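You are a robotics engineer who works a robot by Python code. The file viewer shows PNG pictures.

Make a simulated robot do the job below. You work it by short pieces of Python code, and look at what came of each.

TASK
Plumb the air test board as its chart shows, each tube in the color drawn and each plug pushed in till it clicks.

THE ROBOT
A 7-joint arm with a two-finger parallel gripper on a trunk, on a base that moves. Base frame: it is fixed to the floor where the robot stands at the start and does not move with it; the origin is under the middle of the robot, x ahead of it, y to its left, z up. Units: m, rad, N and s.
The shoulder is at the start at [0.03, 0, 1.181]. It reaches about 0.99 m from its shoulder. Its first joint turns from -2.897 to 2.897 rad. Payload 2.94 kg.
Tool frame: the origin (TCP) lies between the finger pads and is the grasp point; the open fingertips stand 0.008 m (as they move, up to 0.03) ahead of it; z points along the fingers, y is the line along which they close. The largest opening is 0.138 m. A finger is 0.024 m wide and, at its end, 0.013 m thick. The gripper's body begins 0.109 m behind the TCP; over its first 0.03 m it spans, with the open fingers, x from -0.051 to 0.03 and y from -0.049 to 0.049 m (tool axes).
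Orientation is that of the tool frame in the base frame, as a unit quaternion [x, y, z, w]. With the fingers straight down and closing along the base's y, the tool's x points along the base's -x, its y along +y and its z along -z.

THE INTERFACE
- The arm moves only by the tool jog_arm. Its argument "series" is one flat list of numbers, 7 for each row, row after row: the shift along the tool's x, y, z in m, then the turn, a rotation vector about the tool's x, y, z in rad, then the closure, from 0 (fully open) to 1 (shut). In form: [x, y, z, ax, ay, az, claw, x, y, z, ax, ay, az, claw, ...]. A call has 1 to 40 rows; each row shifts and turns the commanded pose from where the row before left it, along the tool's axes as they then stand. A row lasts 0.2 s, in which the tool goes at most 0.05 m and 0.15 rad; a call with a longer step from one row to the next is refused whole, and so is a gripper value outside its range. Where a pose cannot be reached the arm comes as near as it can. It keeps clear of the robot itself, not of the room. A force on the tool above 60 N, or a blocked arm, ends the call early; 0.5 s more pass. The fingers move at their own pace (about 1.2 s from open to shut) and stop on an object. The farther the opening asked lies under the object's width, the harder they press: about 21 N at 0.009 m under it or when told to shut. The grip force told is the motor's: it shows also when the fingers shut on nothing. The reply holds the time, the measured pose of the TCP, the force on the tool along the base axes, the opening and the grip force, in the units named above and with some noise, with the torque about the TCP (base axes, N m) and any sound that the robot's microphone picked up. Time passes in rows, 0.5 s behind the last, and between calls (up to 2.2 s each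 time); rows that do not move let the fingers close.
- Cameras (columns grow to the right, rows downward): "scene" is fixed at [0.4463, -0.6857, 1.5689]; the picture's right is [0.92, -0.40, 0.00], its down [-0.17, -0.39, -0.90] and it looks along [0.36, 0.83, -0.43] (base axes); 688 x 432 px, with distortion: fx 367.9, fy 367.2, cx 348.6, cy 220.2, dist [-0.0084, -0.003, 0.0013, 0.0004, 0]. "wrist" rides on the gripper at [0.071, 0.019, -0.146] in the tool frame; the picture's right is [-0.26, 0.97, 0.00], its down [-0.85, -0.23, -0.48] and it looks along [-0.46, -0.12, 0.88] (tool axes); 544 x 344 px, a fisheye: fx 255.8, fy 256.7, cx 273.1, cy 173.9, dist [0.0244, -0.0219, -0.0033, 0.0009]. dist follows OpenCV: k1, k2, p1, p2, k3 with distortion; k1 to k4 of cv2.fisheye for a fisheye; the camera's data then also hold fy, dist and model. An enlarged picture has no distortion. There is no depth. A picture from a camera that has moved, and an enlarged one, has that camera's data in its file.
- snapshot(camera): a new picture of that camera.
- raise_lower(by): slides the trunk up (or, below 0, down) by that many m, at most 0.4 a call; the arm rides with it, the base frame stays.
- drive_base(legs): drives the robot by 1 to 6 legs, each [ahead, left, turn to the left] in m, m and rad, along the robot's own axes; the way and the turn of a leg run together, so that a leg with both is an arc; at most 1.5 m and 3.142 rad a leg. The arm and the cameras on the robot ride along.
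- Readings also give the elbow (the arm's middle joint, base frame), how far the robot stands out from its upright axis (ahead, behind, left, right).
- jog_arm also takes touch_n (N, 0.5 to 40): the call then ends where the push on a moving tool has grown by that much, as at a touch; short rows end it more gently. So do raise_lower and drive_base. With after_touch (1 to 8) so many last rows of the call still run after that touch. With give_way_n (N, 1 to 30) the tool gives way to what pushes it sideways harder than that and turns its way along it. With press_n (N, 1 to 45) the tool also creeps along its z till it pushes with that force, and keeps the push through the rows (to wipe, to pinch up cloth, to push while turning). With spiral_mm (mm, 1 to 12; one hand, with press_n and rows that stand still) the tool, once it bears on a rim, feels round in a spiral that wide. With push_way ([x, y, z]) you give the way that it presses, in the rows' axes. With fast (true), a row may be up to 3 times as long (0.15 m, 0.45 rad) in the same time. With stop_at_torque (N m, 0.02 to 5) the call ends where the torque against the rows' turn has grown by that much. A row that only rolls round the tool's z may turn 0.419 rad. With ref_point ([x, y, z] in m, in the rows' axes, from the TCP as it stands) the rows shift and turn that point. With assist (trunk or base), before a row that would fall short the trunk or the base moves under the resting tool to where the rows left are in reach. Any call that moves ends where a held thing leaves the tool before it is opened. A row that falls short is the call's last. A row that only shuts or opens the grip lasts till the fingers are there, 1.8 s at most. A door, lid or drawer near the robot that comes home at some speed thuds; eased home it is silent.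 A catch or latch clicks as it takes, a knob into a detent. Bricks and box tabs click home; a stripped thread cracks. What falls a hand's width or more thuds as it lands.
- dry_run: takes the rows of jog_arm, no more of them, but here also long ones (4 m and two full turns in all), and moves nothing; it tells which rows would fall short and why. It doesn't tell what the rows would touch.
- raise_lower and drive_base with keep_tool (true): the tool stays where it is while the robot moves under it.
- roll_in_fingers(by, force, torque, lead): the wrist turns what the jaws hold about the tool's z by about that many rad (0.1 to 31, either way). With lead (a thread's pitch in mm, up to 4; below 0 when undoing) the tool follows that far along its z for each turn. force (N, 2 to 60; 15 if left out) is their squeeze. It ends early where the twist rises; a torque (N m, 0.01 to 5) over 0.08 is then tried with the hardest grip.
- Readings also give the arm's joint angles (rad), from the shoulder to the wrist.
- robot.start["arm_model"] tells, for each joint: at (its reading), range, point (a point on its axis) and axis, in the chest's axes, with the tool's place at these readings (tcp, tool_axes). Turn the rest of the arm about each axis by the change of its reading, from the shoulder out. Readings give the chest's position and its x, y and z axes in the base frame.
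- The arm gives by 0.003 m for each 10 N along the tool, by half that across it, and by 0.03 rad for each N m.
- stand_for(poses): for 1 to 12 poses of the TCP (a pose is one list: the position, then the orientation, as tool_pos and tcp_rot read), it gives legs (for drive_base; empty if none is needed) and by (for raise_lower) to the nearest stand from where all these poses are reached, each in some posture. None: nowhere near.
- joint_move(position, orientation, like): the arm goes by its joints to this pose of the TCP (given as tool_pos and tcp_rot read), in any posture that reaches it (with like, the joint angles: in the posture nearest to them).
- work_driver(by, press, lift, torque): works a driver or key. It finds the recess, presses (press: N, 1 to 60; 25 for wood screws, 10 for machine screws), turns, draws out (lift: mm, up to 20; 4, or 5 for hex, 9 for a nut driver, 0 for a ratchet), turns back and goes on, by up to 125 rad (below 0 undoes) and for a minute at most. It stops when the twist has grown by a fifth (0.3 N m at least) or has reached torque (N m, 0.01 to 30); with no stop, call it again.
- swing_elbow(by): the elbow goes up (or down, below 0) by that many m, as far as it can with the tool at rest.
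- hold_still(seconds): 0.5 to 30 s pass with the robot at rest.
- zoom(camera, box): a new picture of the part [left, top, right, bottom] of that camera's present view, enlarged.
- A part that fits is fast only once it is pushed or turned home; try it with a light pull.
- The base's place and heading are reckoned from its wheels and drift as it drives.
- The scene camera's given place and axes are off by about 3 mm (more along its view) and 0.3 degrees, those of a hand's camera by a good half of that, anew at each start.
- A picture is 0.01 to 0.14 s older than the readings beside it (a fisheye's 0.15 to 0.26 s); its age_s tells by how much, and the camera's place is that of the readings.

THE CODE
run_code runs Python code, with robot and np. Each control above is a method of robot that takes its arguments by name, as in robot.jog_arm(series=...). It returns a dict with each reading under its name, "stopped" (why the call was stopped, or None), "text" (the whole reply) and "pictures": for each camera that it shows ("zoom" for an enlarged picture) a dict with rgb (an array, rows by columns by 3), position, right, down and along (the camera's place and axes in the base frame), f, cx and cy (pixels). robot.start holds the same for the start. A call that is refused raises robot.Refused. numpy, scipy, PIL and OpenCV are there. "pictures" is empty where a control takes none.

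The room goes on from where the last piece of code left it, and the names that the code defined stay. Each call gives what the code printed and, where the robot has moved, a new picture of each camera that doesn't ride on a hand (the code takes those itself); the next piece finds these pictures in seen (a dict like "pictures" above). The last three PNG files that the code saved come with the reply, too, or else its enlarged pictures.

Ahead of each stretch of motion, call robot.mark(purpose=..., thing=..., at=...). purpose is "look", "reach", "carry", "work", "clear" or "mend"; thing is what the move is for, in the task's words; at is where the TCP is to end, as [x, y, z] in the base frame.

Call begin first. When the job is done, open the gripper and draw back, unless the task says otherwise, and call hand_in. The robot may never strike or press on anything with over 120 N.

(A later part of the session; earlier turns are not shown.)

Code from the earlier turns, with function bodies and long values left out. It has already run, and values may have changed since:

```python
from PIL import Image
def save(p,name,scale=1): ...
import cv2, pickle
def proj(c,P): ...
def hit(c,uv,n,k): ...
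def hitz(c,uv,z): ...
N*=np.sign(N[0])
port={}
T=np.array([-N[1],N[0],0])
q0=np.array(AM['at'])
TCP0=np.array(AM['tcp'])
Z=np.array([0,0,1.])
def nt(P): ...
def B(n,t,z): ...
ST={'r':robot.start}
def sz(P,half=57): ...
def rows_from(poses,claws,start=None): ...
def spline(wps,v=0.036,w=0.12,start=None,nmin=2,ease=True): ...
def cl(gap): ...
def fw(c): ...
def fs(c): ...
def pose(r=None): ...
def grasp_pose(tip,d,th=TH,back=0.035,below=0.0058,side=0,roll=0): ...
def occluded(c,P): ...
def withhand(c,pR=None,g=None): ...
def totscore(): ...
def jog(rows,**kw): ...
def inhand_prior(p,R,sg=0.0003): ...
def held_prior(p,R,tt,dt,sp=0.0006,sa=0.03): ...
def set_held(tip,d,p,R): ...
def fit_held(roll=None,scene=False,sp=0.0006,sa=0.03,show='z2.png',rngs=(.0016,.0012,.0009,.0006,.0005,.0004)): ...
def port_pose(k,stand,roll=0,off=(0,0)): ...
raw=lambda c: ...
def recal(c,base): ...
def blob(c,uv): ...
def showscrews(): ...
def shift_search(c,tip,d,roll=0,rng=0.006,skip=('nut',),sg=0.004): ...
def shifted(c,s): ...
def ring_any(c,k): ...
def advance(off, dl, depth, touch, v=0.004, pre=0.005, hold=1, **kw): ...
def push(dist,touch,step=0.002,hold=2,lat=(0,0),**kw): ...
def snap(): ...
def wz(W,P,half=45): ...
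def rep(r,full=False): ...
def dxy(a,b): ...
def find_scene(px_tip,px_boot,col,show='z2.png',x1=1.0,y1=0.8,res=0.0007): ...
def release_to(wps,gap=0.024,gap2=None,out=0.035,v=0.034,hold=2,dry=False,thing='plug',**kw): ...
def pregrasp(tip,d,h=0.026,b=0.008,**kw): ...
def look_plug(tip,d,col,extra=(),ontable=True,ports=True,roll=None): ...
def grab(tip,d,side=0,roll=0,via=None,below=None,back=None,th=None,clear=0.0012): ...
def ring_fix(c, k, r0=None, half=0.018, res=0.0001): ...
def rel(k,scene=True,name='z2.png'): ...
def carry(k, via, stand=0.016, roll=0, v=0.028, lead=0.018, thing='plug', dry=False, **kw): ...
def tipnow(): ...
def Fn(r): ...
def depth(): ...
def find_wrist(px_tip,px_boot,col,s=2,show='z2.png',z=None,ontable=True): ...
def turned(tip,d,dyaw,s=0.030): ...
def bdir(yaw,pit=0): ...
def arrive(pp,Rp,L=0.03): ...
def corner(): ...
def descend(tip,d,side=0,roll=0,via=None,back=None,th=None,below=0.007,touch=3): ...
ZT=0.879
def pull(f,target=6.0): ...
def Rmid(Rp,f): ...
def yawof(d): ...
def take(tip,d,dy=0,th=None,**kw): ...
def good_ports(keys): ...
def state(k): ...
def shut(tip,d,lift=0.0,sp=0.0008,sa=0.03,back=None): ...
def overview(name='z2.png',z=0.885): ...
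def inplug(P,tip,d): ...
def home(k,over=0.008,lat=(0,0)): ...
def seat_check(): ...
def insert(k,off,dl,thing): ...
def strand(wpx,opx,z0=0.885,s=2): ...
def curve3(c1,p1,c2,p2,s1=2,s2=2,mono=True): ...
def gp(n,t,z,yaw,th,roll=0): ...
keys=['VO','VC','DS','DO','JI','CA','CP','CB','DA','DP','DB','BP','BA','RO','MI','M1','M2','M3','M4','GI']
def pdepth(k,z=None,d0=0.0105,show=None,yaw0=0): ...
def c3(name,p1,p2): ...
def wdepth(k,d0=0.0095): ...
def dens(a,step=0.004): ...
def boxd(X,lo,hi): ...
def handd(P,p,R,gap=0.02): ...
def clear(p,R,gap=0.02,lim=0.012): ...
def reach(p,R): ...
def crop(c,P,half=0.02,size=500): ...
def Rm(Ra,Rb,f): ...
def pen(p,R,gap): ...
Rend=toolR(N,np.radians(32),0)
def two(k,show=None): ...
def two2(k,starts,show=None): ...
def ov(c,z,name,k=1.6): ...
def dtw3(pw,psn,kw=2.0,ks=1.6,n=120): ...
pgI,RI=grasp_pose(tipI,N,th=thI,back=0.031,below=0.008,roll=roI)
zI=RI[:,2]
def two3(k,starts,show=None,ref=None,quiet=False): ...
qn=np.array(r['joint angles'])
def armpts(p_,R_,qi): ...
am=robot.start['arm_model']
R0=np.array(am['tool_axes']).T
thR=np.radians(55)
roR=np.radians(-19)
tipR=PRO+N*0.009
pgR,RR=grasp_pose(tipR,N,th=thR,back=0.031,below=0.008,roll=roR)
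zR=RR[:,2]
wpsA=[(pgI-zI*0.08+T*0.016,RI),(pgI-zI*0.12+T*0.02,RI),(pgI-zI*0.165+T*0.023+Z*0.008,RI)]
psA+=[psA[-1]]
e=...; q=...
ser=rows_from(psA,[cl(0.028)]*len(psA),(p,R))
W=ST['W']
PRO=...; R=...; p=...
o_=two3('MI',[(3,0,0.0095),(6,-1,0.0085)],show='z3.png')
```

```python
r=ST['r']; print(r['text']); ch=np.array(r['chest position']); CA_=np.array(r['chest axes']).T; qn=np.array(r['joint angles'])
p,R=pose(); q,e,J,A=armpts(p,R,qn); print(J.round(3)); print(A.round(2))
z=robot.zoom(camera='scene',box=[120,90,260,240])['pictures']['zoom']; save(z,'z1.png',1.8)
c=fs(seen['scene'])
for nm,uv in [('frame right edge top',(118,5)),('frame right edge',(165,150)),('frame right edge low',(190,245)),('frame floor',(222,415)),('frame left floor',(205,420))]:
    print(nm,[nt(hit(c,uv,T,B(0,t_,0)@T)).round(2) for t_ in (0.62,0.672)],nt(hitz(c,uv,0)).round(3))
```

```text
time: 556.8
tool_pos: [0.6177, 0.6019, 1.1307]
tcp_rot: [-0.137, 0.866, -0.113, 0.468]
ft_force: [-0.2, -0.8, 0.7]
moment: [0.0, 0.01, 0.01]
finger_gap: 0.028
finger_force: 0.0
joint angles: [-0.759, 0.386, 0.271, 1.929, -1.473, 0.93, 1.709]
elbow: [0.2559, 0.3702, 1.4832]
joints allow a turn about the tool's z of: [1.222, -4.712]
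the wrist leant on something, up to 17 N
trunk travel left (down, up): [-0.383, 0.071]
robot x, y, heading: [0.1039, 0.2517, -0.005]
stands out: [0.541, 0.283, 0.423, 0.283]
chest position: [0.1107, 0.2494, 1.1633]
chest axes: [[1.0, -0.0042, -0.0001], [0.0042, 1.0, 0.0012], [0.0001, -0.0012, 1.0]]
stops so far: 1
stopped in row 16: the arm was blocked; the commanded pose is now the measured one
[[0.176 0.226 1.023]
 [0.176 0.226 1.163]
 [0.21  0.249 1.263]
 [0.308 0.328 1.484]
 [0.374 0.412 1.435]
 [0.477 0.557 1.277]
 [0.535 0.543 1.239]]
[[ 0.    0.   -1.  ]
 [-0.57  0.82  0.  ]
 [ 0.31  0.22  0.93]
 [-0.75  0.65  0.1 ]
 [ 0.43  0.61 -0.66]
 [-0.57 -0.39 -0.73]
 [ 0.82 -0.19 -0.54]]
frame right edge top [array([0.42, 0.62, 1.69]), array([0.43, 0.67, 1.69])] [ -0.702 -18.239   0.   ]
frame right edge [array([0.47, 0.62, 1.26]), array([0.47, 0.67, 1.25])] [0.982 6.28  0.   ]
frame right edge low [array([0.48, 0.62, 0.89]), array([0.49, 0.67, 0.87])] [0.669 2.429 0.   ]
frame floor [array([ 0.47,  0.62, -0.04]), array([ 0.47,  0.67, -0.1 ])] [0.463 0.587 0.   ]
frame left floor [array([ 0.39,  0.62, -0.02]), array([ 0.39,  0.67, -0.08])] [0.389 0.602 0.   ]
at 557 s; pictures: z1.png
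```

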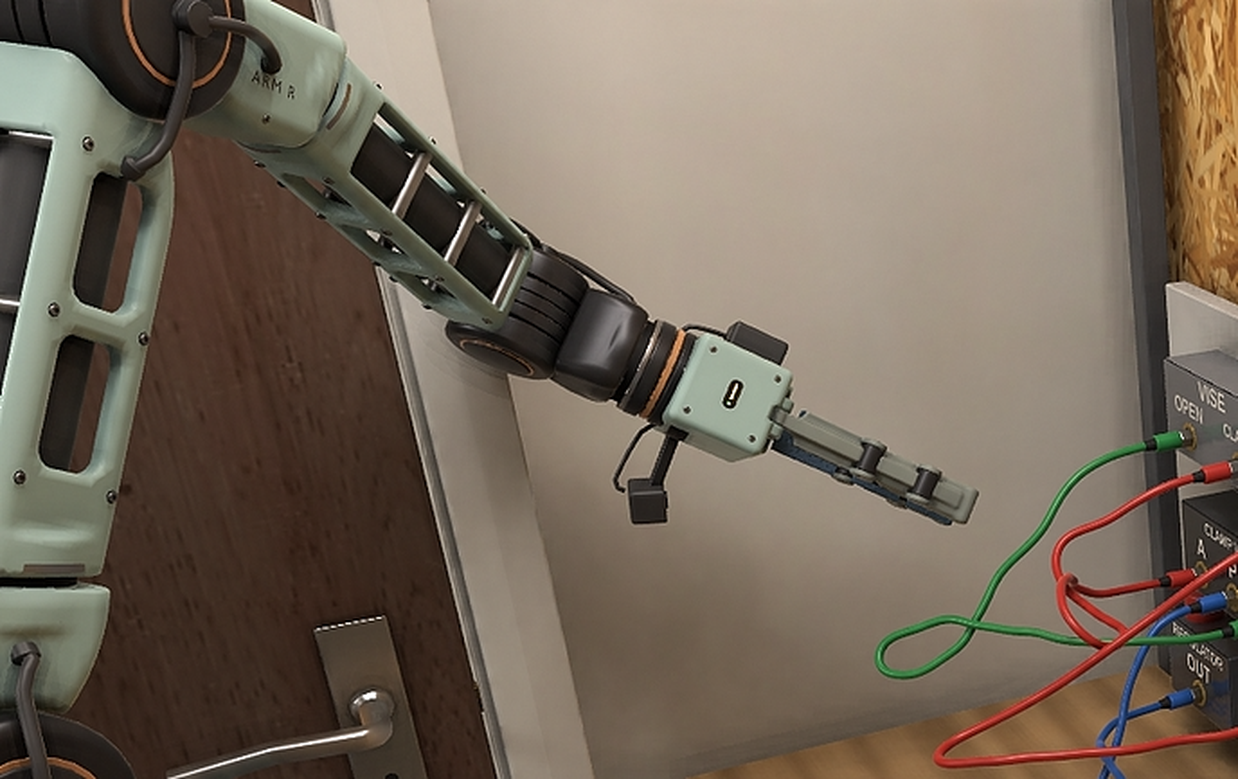

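```python
p,R=pose(); W=ST['W']
for k in ['RO','MI','VO','CA','M1','M2']:
    try: o_=two3(k,[(y,pt,dd) for y in (0,6) for pt in (-1,) for dd in (0.0085,0.010)],show={'RO':'z1.png'}.get(k),quiet=True); print('   ',None if o_ is None else nt(o_[3]-port[k])*1000)
    except Exception as e: print(k,'failed',e)
wdepth('RO'); wdepth('MI'); wdepth('M1')
print('table corner',nt(hitz(c,(187,243),ZT)).round(3),nt(hitz(c,(240,230),ZT)).round(3))
z=robot.zoom(camera='scene',box=[150,330,290,432])['pictures']['zoom']; save(z,'z2.png',1.6); print(z['rgb'].shape); ZF_=z
ims=[]
for k in ['RO','MI','M1']:
    cc_=fw(wz(W,port[k]-N*0.012,18)); u=proj(cc_,port[k]-N*0.008)[0]; pxm=np.linalg.norm(proj(cc_,port[k]-N*0.008+T*0.001)[0]-u)*1000; kk=450/(0.036*pxm)
    M=np.array([[kk,0,225-kk*u[0]],[0,kk,225-kk*u[1]]]); a=cv2.warpAffine(np.asarray(cc_['rgb']).astype(np.uint8),M,(450,450),flags=cv2.INTER_CUBIC); ims.append((255*(a/255.)**0.6).astype(np.uint8))
Image.fromarray(np.hstack(ims)).save('z3.png')
```

```text
RO tip-port [10.7  0.2 -0.7] at mouth [-0.8 -0.5] yaw 5.6 pitch -0.9 score 243
    [-0.     -2.1188 -0.6522]
MI tip-port [10.2  0.1 -0.1] at mouth [-0.5 -0.2] yaw 3.7 pitch 0.5 score 244
    [-0.     -2.2137 -0.5025]
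VO tip-port [ 9.   0.9 -0.1] at mouth [ 0.2 -0.1] yaw 4.5 pitch 0.1 score 196
    [ 0.     -1.9184 -0.6048]
CA tip-port [10.2 -0.  -0.4] at mouth [-0.2 -0.1] yaw 1.1 pitch -1.8 score 237
    [-0.     -1.8712 -0.3743]
M1 tip-port [ 9.9 -0.3 -0.2] at mouth [-0.  -0.2] yaw -1.5 pitch -0.1 score 262
    [-0.     -2.2249 -0.4844]
M2 tip-port [10.3 -0.3 -0.2] at mouth [-0.3 -0.3] yaw -0.1 pitch 0.9 score 293
    [-0.     -2.5543 -0.5303]
RO depth 9.7 yaw 3.1 pitch -0.7 n 23
MI depth 9.6 yaw 3.6 pitch 0.3 n 62
M1 depth 10.4 yaw -0.7 pitch 0.7 n 69
table corner [0.479 0.674 0.879] [0.69  0.676 0.879]
(433, 688, 3)
at 557 s; pictures: z1.png, z2.png, z3.png
```

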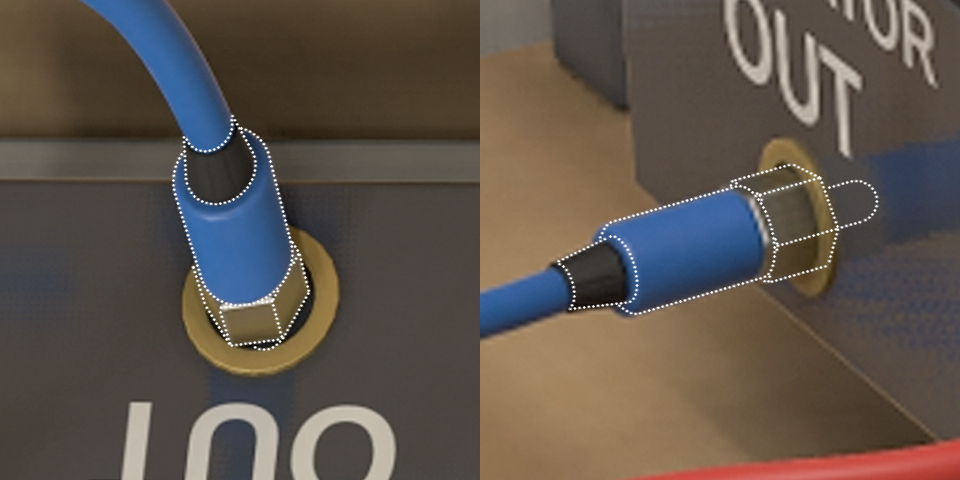

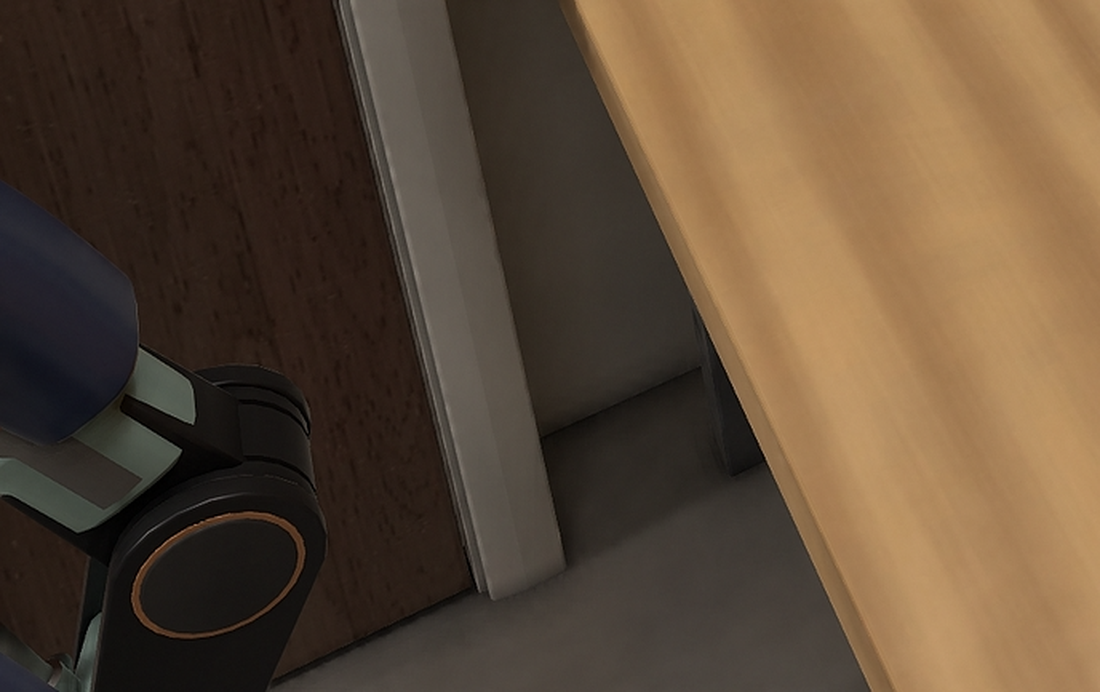

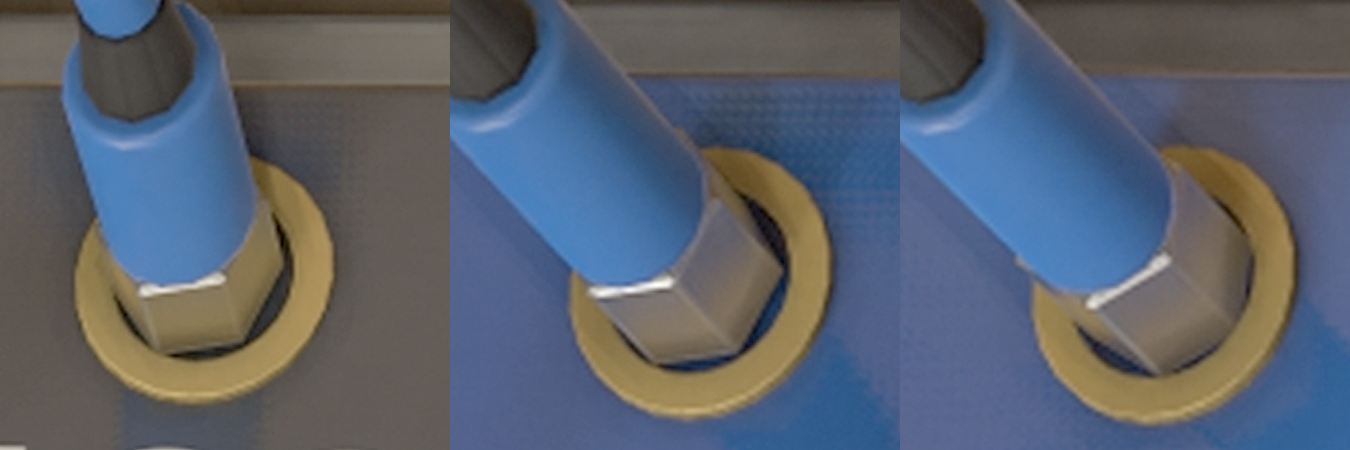

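```python
p,R=pose()
ps=spline([(B(0.697,0.465,1.165),Rm(R,Rend,0.25)),(B(0.67,0.39,1.27),Rend)],v=0.028,start=(p,R)); ps+=[ps[-1]]*3
cs=[cl(0.028) if nt(a[0])[2]<1.18 else 0.0 for a in ps]; q=qn
for i,(p_,R_) in enumerate(ps):
    q,e,J,A=armpts(p_,R_,q); print(i,nt(p_).round(3),'J6',J[5].round(3),clear(p_,R_,0.138*(1-cs[i]),lim=0.01))
ser=rows_from(ps,cs,(p,R)); dr=robot.dry_run(series=ser)['text']; print(dr)
if 'every row is in reach' in dr:
    robot.mark(purpose='clear',thing='hand away from the door frame and the board',at=[float(a) for a in ps[-1][0]])
    ST['claw']=0.0; r=rep(robot.jog_arm(series=ser)); W=ST['W']; save(W,'z1.png',2)
    FIN={}
    for k in keys:
        try: FIN[k]=two3(k,[(y,0,dd) for y in (-5,0,6) for dd in (0.0085,0.010)],quiet=True)
        except Exception as e: print(k,'failed',e)
```

```text
0 [0.7   0.497 1.136] J6 [0.48  0.548 1.287] 
1 [0.699 0.482 1.149] J6 [0.484 0.53  1.309] 
2 [0.697 0.464 1.166] J6 [0.491 0.506 1.339] 
3 [0.694 0.447 1.185] J6 [0.498 0.483 1.371] 
4 [0.689 0.431 1.204] J6 [0.506 0.459 1.403] 
5 [0.684 0.417 1.224] J6 [0.513 0.436 1.435] 
6 [0.678 0.403 1.246] J6 [0.519 0.414 1.466] 
7 [0.673 0.394 1.262] J6 [0.524 0.397 1.49 ] 
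8 [0.67 0.39 1.27] J6 [0.526 0.39  1.501] 
9 [0.67 0.39 1.27] J6 [0.526 0.39  1.501] 
10 [0.67 0.39 1.27] J6 [0.526 0.39  1.501] 
11 [0.67 0.39 1.27] J6 [0.526 0.39  1.501] 
every row is in reach
t 559.2 nt [0.6706 0.3919 1.2708] dr [-0.6  0.4  0.1] F [-0.3 -0.2  0.3] gap 0.1381 gf 0.0 q [-0.35  0.    0.24  1.73 -0.28  0.92  0.55] elb [0.21 0.24 1.52]
   > the wrist leant on something, up to 7 N
   > stops so far: 1
VO tip-port [10.8  0.  -0. ] at mouth [ 0.1 -0.2] yaw -0.3 pitch 1.3 score 241
VC tip-port [ 9.8 -0.1  0. ] at mouth [ 0.1 -0.4] yaw -1.1 pitch 2.7 score 295
DS tip-port [ 9.8 -0.2 -0.2] at mouth [-0.1 -0.5] yaw -0.7 pitch 1.6 score 288
DO no ring
JI tip-port [10.1  0.2 -0.1] at mouth [ 0.1 -0.2] yaw 0.5 pitch 0.8 score 312
CA tip-port [10.2  0.2 -0.8] at mouth [ 0.  -0.4] yaw 1.3 pitch -2.3 score 241
CP tip-port [ 9.7  0.2 -0.3] at mouth [ 0.  -0.6] yaw 1.0 pitch 1.5 score 249
CB tip-port [ 9.7 -0.  -0.3] at mouth [-0.1 -0.4] yaw 0.2 pitch 0.9 score 287
DA tip-port [10.2  0.1 -0.4] at mouth [-0.1 -0.5] yaw 1.1 pitch 0.6 score 275
DP tip-port [10.  -0.4 -0.4] at mouth [ 0.2 -0.4] yaw -3.2 pitch 0.2 score 280
DB tip-port [10.4 -0.1 -0.4] at mouth [-0.1 -0.5] yaw 0.0 pitch 0.8 score 315
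BP tip-port [10.2  0.1 -0.2] at mouth [-0.  -0.7] yaw 0.9 pitch 2.5 score 297
BA tip-port [10.2  0.  -0.3] at mouth [ 0.1 -0.5] yaw -0.1 pitch 1.2 score 318
RO no ring
MI tip-port [10.2 -0.   0.1] at mouth [-0.6 -0.1] yaw 3.4 pitch 0.7 score 181
M1 tip-port [ 9.9  0.  -0.1] at mouth [ 0.1 -0.2] yaw -0.5 pitch 0.5 score 188
M2 tip-port [ 9.9  0.  -0.2] at mouth [-0.1 -0.3] yaw 0.6 pitch 0.8 score 244
M3 tip-port [10.  -0.1  0.1] at mouth [-0.2 -0.5] yaw 0.4 pitch 3.5 score 302
M4 tip-port [ 9.7  0.1 -0.6] at mouth [-0.3 -0. ] yaw 2.5 pitch -3.2 score 227
GI tip-port [10.  -0.7 -0.3] at mouth [ 0.2 -0.3] yaw -4.9 pitch -0.0 score 292
at 559 s; pictures: scene, z1.png
```

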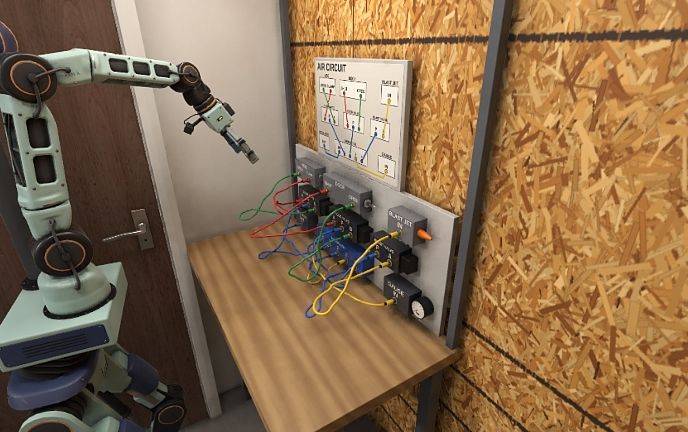

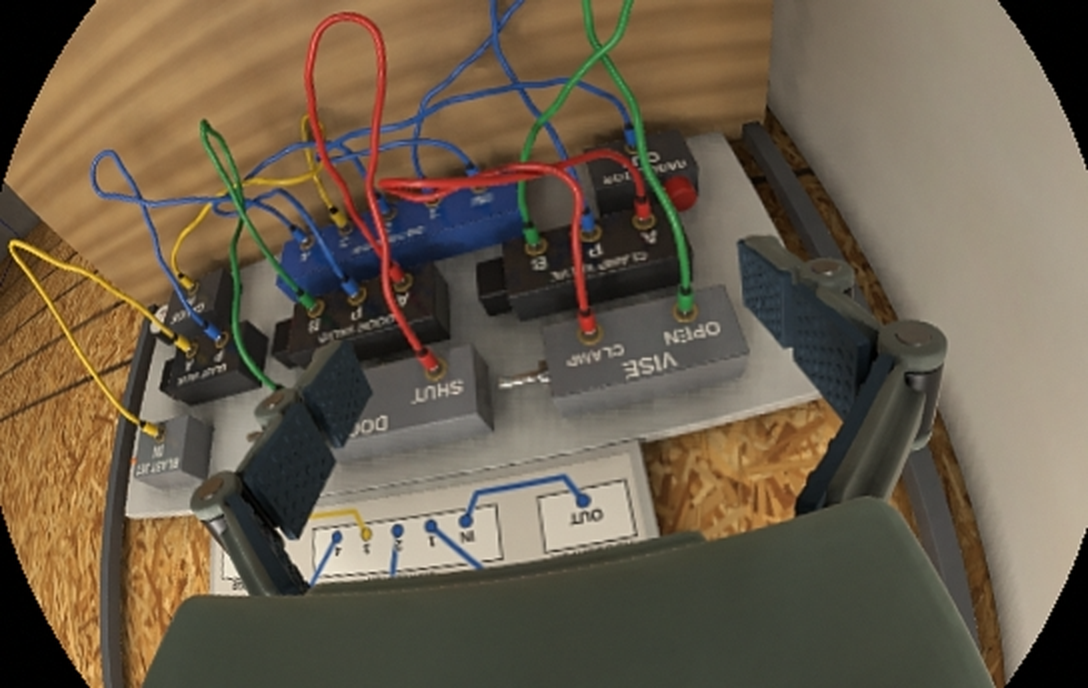

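```python
chk=['GI','MI','RO','M2','M3']
A0={k:fs(sz(port[k]-N*0.012,14)) for k in chk}
r=rep(robot.hold_still(seconds=10.0)); W=ST['W']
A1={k:fs(sz(port[k]-N*0.012,14)) for k in chk}
for k in chk:
    a=crop(A0[k],port[k]-N*0.018,0.025,300).astype(np.float32).mean(2); b=crop(A1[k],port[k]-N*0.018,0.025,300).astype(np.float32).mean(2)
    fl=cv2.calcOpticalFlowFarneback(a.astype(np.uint8),b.astype(np.uint8),None,0.5,2,31,3,7,1.5,0); print(k,'shift of plug in mm',(np.median(fl[120:180,100:220].reshape(-1,2),0)/6).round(3))
for k in ['GI','MI']: two3(k,[(y,0,0.010) for y in (-5,4)],quiet=True)
Image.fromarray(np.vstack([np.hstack([crop(X[k],port[k]-N*0.012,0.02,260) for k in chk]) for X in (A0,A1)])).save('z1.png')
save(sz(B(0.80,0.17,1.02),150),'z2.png',1.8)
```

```text
t 569.2 nt [0.6706 0.392  1.2706] dr [-0.7  0.4  0.2] F [0.1 0.  0. ] gap 0.1381 gf 0.0 q [-0.35  0.    0.24  1.73 -0.28  0.92  0.55] elb [0.21 0.24 1.52]
   > stops so far: 1
GI shift of plug in mm [ 0. -0.]
MI shift of plug in mm [0.001 0.003]
RO shift of plug in mm [0. 0.]
M2 shift of plug in mm [0. 0.]
M3 shift of plug in mm [-0.  0.]
GI tip-port [10.  -0.7 -0.3] at mouth [ 0.1 -0.3] yaw -4.9 pitch -0.0 score 290
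MI tip-port [ 9.7  0.2 -0.2] at mouth [-0.4 -0.2] yaw 3.8 pitch 0.3 score 182
at 569 s; pictures: scene, z1.png, z2.png
```

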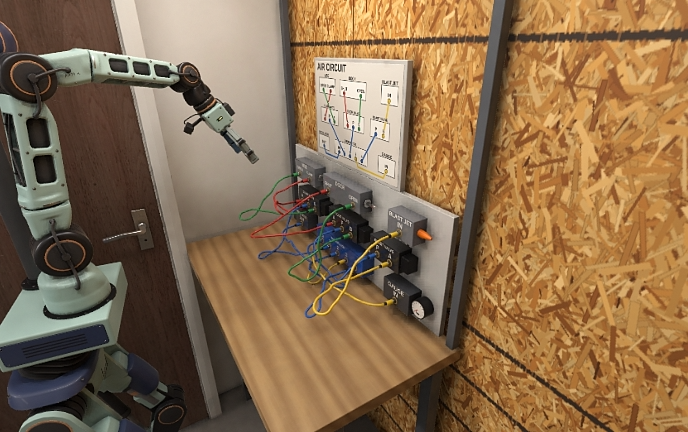

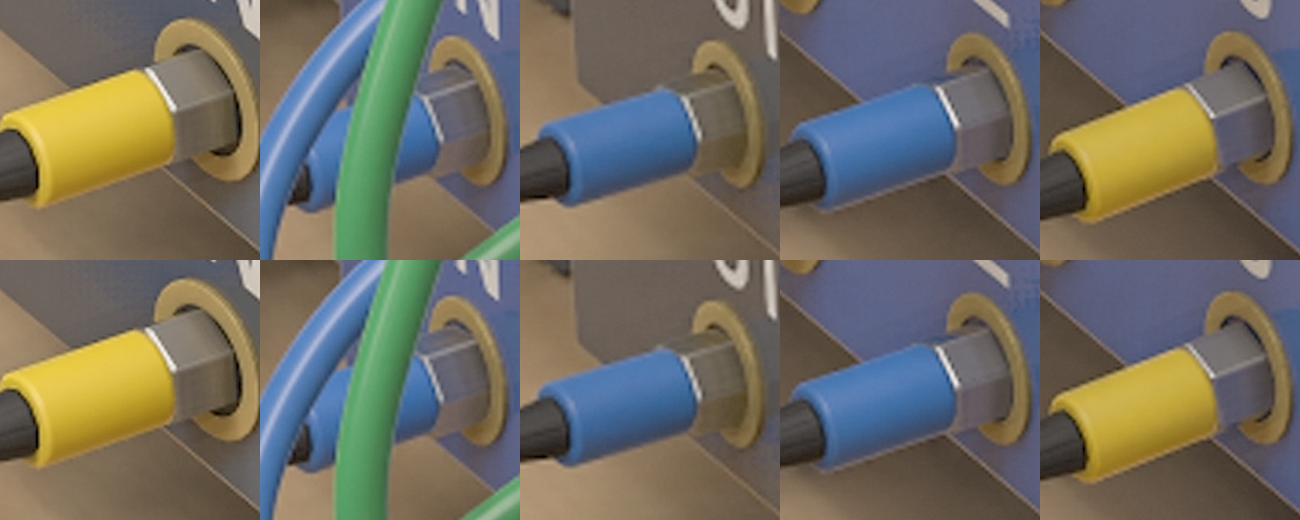

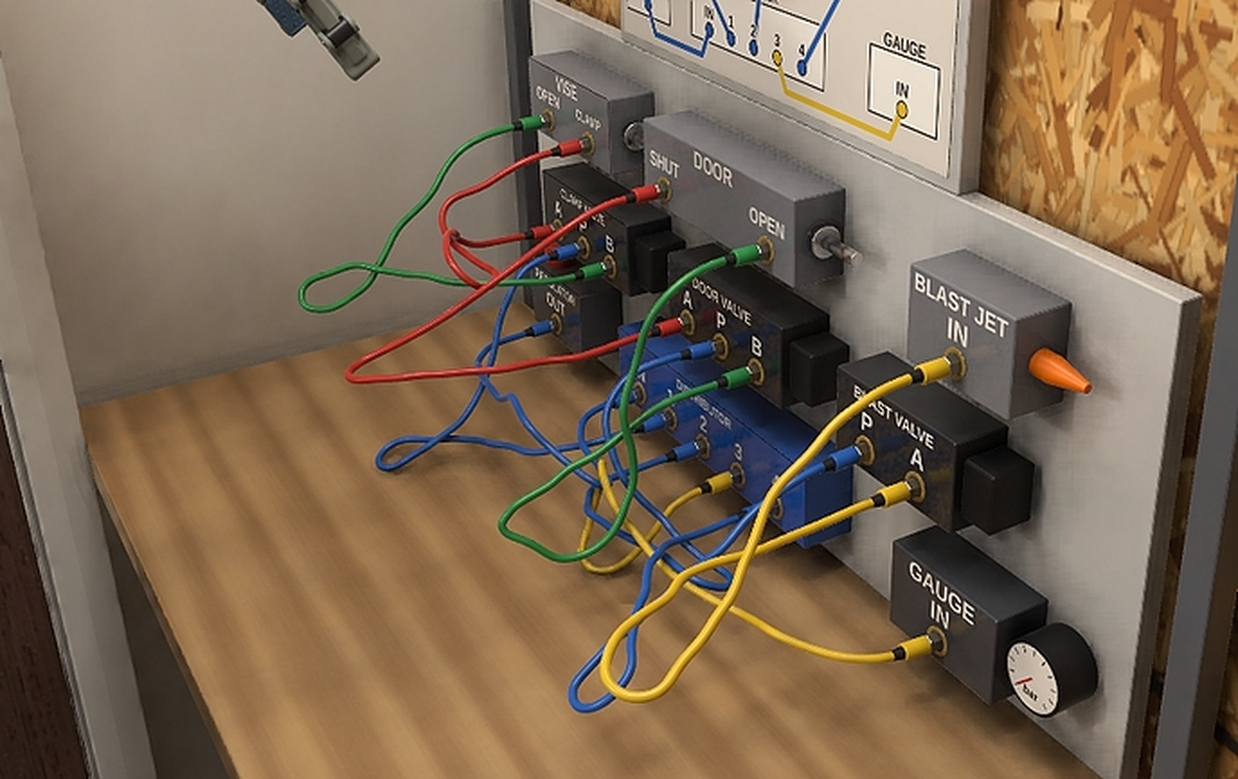

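Request:
hand_in()

```text
Handed in.
```

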